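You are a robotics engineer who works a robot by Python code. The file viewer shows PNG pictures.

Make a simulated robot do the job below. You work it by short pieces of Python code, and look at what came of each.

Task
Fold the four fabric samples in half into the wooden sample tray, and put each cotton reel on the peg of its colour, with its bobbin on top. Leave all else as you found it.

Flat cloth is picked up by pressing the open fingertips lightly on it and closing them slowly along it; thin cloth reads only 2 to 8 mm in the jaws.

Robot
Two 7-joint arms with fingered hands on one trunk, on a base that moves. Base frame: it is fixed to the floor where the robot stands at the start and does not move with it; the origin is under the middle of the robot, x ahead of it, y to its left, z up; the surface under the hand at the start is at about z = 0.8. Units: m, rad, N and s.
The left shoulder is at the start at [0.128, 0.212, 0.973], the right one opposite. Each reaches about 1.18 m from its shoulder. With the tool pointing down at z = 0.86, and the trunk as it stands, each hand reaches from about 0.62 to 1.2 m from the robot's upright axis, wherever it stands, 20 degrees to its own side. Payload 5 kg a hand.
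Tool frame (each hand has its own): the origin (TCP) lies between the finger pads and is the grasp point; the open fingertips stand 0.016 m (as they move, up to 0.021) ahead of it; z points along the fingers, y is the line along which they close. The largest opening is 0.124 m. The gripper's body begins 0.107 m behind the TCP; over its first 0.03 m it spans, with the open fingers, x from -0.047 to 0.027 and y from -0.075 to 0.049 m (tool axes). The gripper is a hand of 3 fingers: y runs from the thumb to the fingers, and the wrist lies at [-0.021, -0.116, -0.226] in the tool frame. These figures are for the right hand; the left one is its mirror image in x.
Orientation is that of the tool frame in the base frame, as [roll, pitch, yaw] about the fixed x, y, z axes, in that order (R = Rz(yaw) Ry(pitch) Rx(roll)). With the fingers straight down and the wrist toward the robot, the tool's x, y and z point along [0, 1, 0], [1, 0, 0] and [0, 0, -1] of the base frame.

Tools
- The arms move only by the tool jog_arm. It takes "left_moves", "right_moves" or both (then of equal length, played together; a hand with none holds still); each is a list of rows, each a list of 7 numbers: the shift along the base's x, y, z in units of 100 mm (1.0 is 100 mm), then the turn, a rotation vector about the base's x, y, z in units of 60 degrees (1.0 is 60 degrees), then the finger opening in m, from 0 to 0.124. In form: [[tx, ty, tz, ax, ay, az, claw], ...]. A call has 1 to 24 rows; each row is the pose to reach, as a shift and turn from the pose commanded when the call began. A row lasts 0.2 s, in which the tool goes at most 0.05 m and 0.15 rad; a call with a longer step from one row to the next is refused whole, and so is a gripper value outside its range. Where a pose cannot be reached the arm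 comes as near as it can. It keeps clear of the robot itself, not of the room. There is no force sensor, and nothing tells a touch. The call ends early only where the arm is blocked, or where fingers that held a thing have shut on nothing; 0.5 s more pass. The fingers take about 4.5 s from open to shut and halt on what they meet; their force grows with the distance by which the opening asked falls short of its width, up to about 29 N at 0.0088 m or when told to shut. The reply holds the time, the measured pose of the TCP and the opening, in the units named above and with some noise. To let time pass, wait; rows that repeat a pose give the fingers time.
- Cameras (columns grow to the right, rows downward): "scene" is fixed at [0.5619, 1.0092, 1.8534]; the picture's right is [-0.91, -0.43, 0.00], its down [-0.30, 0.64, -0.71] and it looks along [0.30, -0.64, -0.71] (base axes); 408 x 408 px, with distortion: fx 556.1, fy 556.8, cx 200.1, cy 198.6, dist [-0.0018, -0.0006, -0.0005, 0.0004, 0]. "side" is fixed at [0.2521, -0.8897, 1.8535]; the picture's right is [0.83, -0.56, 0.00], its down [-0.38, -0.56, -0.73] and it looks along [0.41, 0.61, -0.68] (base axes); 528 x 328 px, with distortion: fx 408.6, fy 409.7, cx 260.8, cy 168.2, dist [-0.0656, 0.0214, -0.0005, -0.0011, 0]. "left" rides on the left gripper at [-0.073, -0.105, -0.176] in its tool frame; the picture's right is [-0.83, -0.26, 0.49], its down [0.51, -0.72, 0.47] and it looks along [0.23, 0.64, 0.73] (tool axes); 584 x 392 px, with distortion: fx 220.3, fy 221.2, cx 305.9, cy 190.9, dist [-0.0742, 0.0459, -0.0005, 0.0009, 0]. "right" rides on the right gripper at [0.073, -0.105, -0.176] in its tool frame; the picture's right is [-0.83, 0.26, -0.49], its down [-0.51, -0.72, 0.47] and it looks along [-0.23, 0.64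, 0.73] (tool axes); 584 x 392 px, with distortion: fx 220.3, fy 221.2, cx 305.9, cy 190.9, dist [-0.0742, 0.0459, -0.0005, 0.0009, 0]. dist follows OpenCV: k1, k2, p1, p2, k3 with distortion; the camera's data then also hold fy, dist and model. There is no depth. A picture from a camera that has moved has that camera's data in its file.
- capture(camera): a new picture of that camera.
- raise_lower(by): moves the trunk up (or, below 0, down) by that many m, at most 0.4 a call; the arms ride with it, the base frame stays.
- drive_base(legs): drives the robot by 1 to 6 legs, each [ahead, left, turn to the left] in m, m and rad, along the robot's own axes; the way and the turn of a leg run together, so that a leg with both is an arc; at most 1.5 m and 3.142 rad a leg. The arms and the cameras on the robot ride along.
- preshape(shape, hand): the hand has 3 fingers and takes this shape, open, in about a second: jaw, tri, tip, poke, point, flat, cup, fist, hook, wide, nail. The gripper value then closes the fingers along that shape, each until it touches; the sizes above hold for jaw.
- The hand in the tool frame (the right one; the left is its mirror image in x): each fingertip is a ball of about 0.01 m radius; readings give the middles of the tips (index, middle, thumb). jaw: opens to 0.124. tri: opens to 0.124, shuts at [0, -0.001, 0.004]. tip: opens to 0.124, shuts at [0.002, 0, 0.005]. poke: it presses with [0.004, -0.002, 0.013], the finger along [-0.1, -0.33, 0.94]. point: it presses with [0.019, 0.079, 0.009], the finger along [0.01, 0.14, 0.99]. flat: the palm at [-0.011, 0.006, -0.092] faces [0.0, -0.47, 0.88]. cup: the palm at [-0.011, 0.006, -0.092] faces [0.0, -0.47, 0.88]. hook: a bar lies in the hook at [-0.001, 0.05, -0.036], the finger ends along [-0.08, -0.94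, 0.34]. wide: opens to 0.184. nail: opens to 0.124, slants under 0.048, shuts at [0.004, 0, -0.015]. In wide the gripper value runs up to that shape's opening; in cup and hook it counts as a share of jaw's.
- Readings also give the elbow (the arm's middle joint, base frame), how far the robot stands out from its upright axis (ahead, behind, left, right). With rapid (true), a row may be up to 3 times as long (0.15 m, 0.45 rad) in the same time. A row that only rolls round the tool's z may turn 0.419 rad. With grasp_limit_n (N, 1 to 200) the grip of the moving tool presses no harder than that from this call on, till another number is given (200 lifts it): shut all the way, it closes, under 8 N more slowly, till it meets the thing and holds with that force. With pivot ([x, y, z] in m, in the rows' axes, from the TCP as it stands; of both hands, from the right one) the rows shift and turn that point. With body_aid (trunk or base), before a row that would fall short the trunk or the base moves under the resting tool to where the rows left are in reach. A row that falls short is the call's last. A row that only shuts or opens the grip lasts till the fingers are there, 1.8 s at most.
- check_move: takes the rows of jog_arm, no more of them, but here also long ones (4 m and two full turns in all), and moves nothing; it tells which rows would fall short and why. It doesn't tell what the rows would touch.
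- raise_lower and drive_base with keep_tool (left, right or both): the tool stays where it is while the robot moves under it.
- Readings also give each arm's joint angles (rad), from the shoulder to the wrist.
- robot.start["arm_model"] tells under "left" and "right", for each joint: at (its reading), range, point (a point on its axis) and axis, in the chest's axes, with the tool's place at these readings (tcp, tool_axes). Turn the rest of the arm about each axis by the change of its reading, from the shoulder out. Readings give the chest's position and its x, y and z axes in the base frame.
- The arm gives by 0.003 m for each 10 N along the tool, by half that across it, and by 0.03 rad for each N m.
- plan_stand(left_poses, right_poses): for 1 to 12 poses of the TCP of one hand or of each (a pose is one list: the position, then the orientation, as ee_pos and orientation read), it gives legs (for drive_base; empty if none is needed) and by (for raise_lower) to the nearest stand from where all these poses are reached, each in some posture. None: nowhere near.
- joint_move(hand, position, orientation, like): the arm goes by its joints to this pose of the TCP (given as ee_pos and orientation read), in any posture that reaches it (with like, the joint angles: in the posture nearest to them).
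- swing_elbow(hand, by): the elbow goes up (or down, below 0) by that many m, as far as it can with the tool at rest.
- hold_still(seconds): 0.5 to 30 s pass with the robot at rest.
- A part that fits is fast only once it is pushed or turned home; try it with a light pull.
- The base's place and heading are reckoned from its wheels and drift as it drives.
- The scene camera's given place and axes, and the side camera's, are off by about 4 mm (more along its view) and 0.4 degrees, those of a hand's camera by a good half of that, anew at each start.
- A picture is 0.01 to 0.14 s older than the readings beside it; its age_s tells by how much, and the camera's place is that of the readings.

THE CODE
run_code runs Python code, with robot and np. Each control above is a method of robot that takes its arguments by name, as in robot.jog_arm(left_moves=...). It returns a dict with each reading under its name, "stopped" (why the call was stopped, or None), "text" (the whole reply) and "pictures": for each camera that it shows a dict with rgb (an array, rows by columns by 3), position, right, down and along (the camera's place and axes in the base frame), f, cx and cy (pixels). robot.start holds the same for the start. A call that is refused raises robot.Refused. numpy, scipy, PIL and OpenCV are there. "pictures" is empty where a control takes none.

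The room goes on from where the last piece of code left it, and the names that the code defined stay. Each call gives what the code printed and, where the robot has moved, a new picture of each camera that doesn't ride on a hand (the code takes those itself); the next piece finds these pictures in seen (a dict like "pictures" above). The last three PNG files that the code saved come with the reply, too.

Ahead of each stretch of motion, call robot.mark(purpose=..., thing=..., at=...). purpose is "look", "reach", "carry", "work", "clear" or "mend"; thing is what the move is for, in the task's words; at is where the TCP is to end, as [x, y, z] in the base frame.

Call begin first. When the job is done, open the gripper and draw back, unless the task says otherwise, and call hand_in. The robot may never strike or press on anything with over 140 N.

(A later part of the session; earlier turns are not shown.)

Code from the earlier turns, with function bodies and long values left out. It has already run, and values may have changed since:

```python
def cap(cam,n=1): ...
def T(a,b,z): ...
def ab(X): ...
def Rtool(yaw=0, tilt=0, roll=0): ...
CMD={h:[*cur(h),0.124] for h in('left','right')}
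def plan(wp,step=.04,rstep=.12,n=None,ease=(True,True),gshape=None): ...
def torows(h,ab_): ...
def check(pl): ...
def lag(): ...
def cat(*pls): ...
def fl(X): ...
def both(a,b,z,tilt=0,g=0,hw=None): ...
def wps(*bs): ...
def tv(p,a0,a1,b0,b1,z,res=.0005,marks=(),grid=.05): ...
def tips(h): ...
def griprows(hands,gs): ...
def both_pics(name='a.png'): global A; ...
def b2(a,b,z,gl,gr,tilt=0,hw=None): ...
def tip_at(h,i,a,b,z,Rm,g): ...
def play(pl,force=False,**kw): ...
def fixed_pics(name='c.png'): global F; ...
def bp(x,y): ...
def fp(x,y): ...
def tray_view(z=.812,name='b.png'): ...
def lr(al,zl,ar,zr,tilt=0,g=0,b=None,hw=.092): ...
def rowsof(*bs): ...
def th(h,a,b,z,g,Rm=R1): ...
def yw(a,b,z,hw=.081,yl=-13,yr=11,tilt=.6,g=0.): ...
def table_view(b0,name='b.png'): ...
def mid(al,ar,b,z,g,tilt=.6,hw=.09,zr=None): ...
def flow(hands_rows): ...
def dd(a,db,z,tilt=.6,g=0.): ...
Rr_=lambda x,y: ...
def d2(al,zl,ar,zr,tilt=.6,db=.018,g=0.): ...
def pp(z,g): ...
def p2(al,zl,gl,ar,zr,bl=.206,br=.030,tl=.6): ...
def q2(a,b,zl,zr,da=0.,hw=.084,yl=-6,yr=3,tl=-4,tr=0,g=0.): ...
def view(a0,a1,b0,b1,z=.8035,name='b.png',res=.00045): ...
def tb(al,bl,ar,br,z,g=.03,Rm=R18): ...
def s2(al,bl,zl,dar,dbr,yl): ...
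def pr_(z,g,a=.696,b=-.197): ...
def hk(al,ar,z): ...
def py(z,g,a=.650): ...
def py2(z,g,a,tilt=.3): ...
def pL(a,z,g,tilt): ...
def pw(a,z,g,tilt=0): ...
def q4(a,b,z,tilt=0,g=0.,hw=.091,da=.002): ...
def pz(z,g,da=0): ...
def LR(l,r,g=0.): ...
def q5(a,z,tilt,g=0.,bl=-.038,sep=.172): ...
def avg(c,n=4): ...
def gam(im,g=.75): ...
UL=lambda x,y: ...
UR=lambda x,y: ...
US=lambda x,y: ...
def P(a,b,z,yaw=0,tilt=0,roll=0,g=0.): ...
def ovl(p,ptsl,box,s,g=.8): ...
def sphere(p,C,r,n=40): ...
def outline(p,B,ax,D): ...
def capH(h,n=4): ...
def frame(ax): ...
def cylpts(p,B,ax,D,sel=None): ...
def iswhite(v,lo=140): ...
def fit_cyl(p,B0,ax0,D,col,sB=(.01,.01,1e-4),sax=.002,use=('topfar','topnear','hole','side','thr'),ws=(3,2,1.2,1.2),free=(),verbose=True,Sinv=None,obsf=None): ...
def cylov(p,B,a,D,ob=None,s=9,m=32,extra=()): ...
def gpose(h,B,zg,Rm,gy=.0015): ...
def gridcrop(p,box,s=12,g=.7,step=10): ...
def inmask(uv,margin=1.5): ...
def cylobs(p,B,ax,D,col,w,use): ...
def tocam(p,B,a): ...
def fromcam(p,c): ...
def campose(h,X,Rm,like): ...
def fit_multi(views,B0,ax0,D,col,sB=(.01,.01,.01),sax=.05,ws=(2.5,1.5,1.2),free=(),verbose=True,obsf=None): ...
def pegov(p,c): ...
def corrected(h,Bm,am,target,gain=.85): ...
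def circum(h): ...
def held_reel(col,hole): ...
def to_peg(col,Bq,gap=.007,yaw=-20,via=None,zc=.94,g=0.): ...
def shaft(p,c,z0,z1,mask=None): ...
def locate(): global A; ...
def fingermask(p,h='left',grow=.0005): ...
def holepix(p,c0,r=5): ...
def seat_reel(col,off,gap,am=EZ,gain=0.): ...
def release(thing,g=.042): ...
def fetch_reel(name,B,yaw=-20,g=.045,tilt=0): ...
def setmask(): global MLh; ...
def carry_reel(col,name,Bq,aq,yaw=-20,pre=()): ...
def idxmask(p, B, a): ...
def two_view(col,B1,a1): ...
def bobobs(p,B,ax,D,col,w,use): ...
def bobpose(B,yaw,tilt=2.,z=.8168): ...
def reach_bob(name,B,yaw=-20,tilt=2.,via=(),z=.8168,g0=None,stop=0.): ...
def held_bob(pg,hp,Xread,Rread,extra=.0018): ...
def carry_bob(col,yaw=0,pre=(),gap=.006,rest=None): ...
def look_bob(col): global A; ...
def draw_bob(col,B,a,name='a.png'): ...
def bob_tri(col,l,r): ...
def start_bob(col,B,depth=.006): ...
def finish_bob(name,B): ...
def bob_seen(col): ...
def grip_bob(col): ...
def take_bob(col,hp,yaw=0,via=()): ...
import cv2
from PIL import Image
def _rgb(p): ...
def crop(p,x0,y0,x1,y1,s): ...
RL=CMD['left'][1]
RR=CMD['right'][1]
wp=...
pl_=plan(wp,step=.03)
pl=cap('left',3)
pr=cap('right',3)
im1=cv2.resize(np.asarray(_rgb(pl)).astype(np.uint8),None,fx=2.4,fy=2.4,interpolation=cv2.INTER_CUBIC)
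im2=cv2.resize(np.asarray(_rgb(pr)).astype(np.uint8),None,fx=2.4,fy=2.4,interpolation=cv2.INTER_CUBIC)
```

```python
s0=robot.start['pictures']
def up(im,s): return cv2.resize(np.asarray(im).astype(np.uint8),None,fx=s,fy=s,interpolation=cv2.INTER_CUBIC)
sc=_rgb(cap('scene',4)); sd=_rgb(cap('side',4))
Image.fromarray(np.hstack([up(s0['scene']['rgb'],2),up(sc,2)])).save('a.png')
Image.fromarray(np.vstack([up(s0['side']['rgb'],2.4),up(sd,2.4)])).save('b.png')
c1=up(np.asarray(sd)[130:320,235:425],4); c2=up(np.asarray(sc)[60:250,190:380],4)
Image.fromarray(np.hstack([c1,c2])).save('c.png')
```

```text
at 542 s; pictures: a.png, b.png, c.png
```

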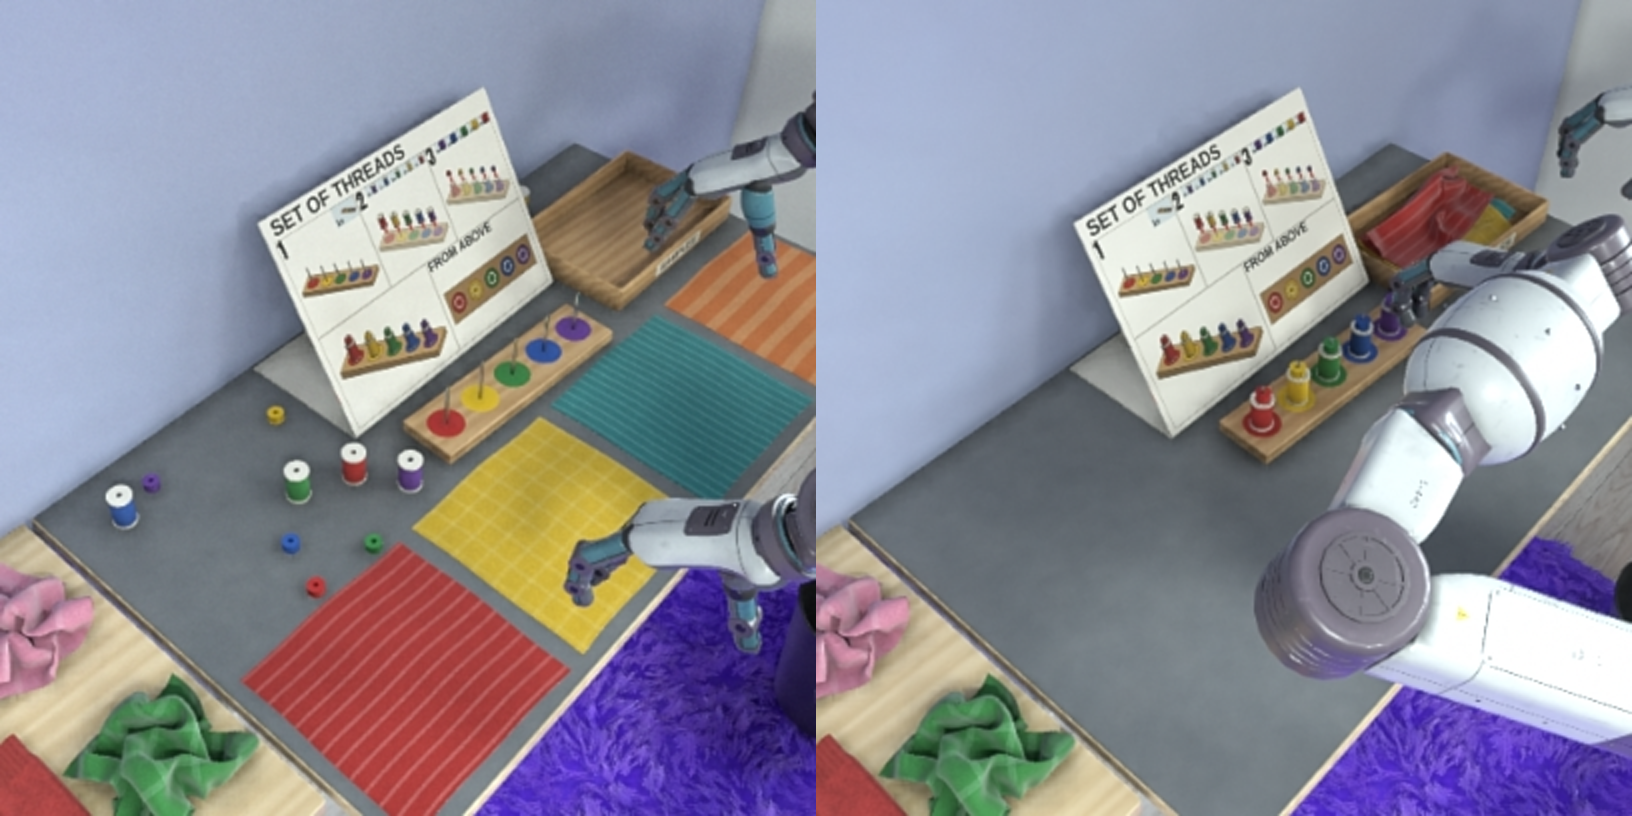

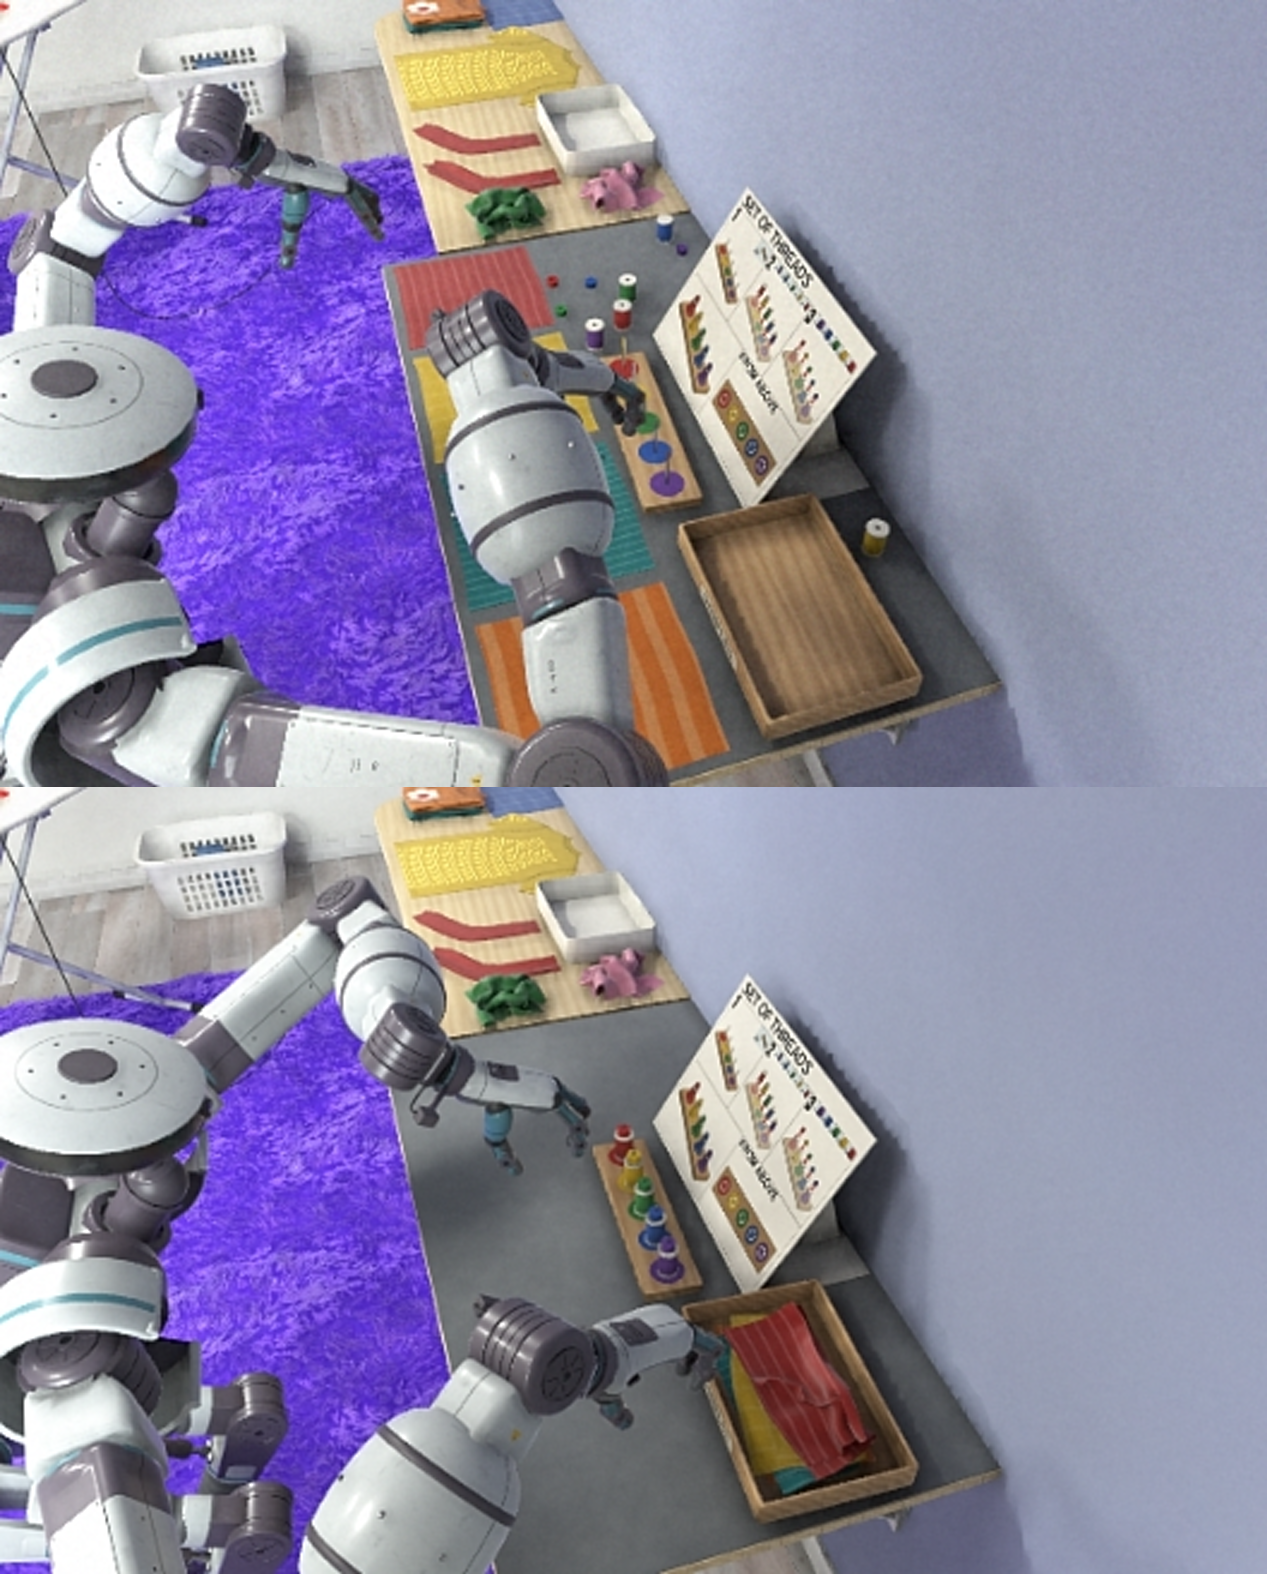

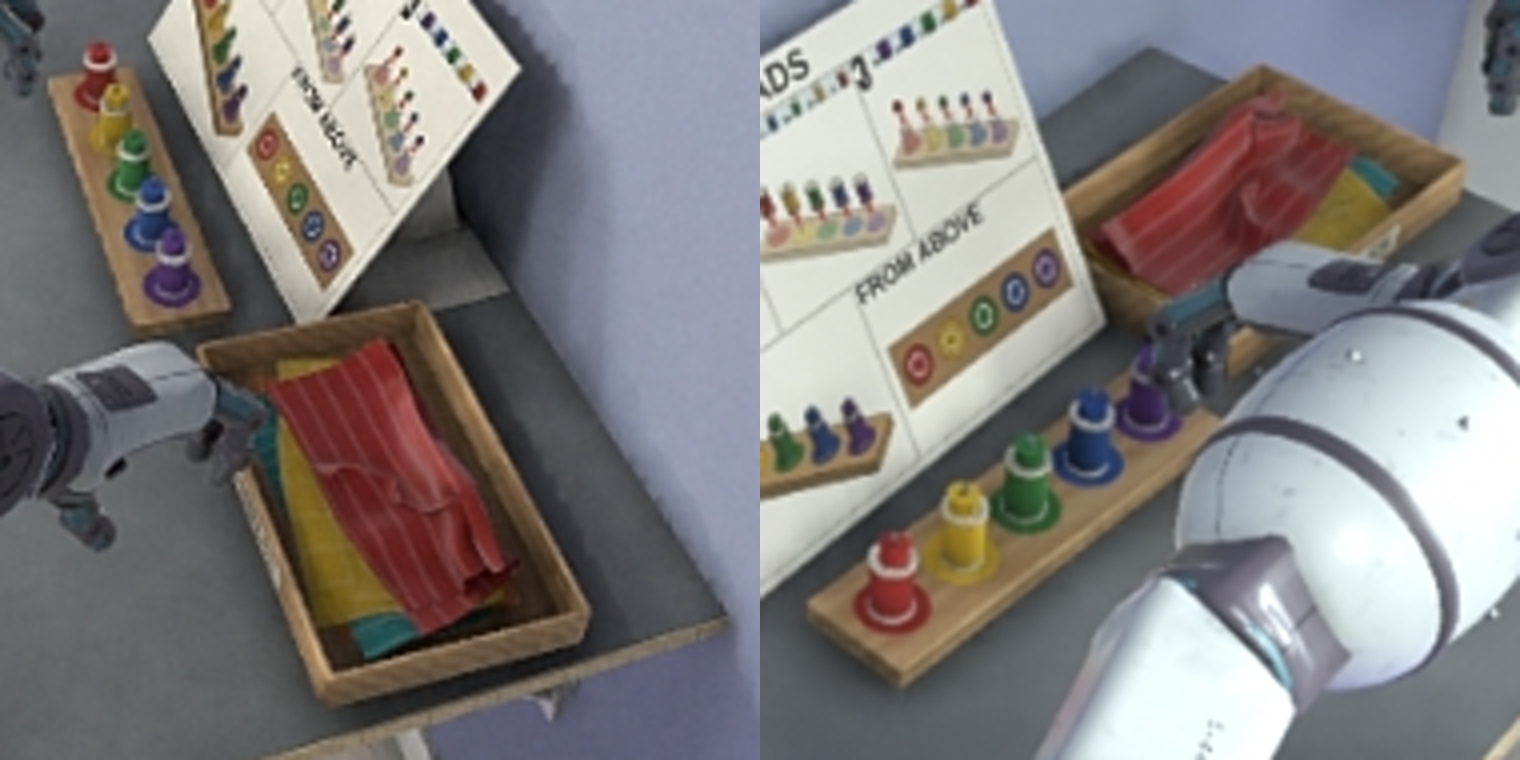

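Request:
hand_in()

```text
Handed in.
```

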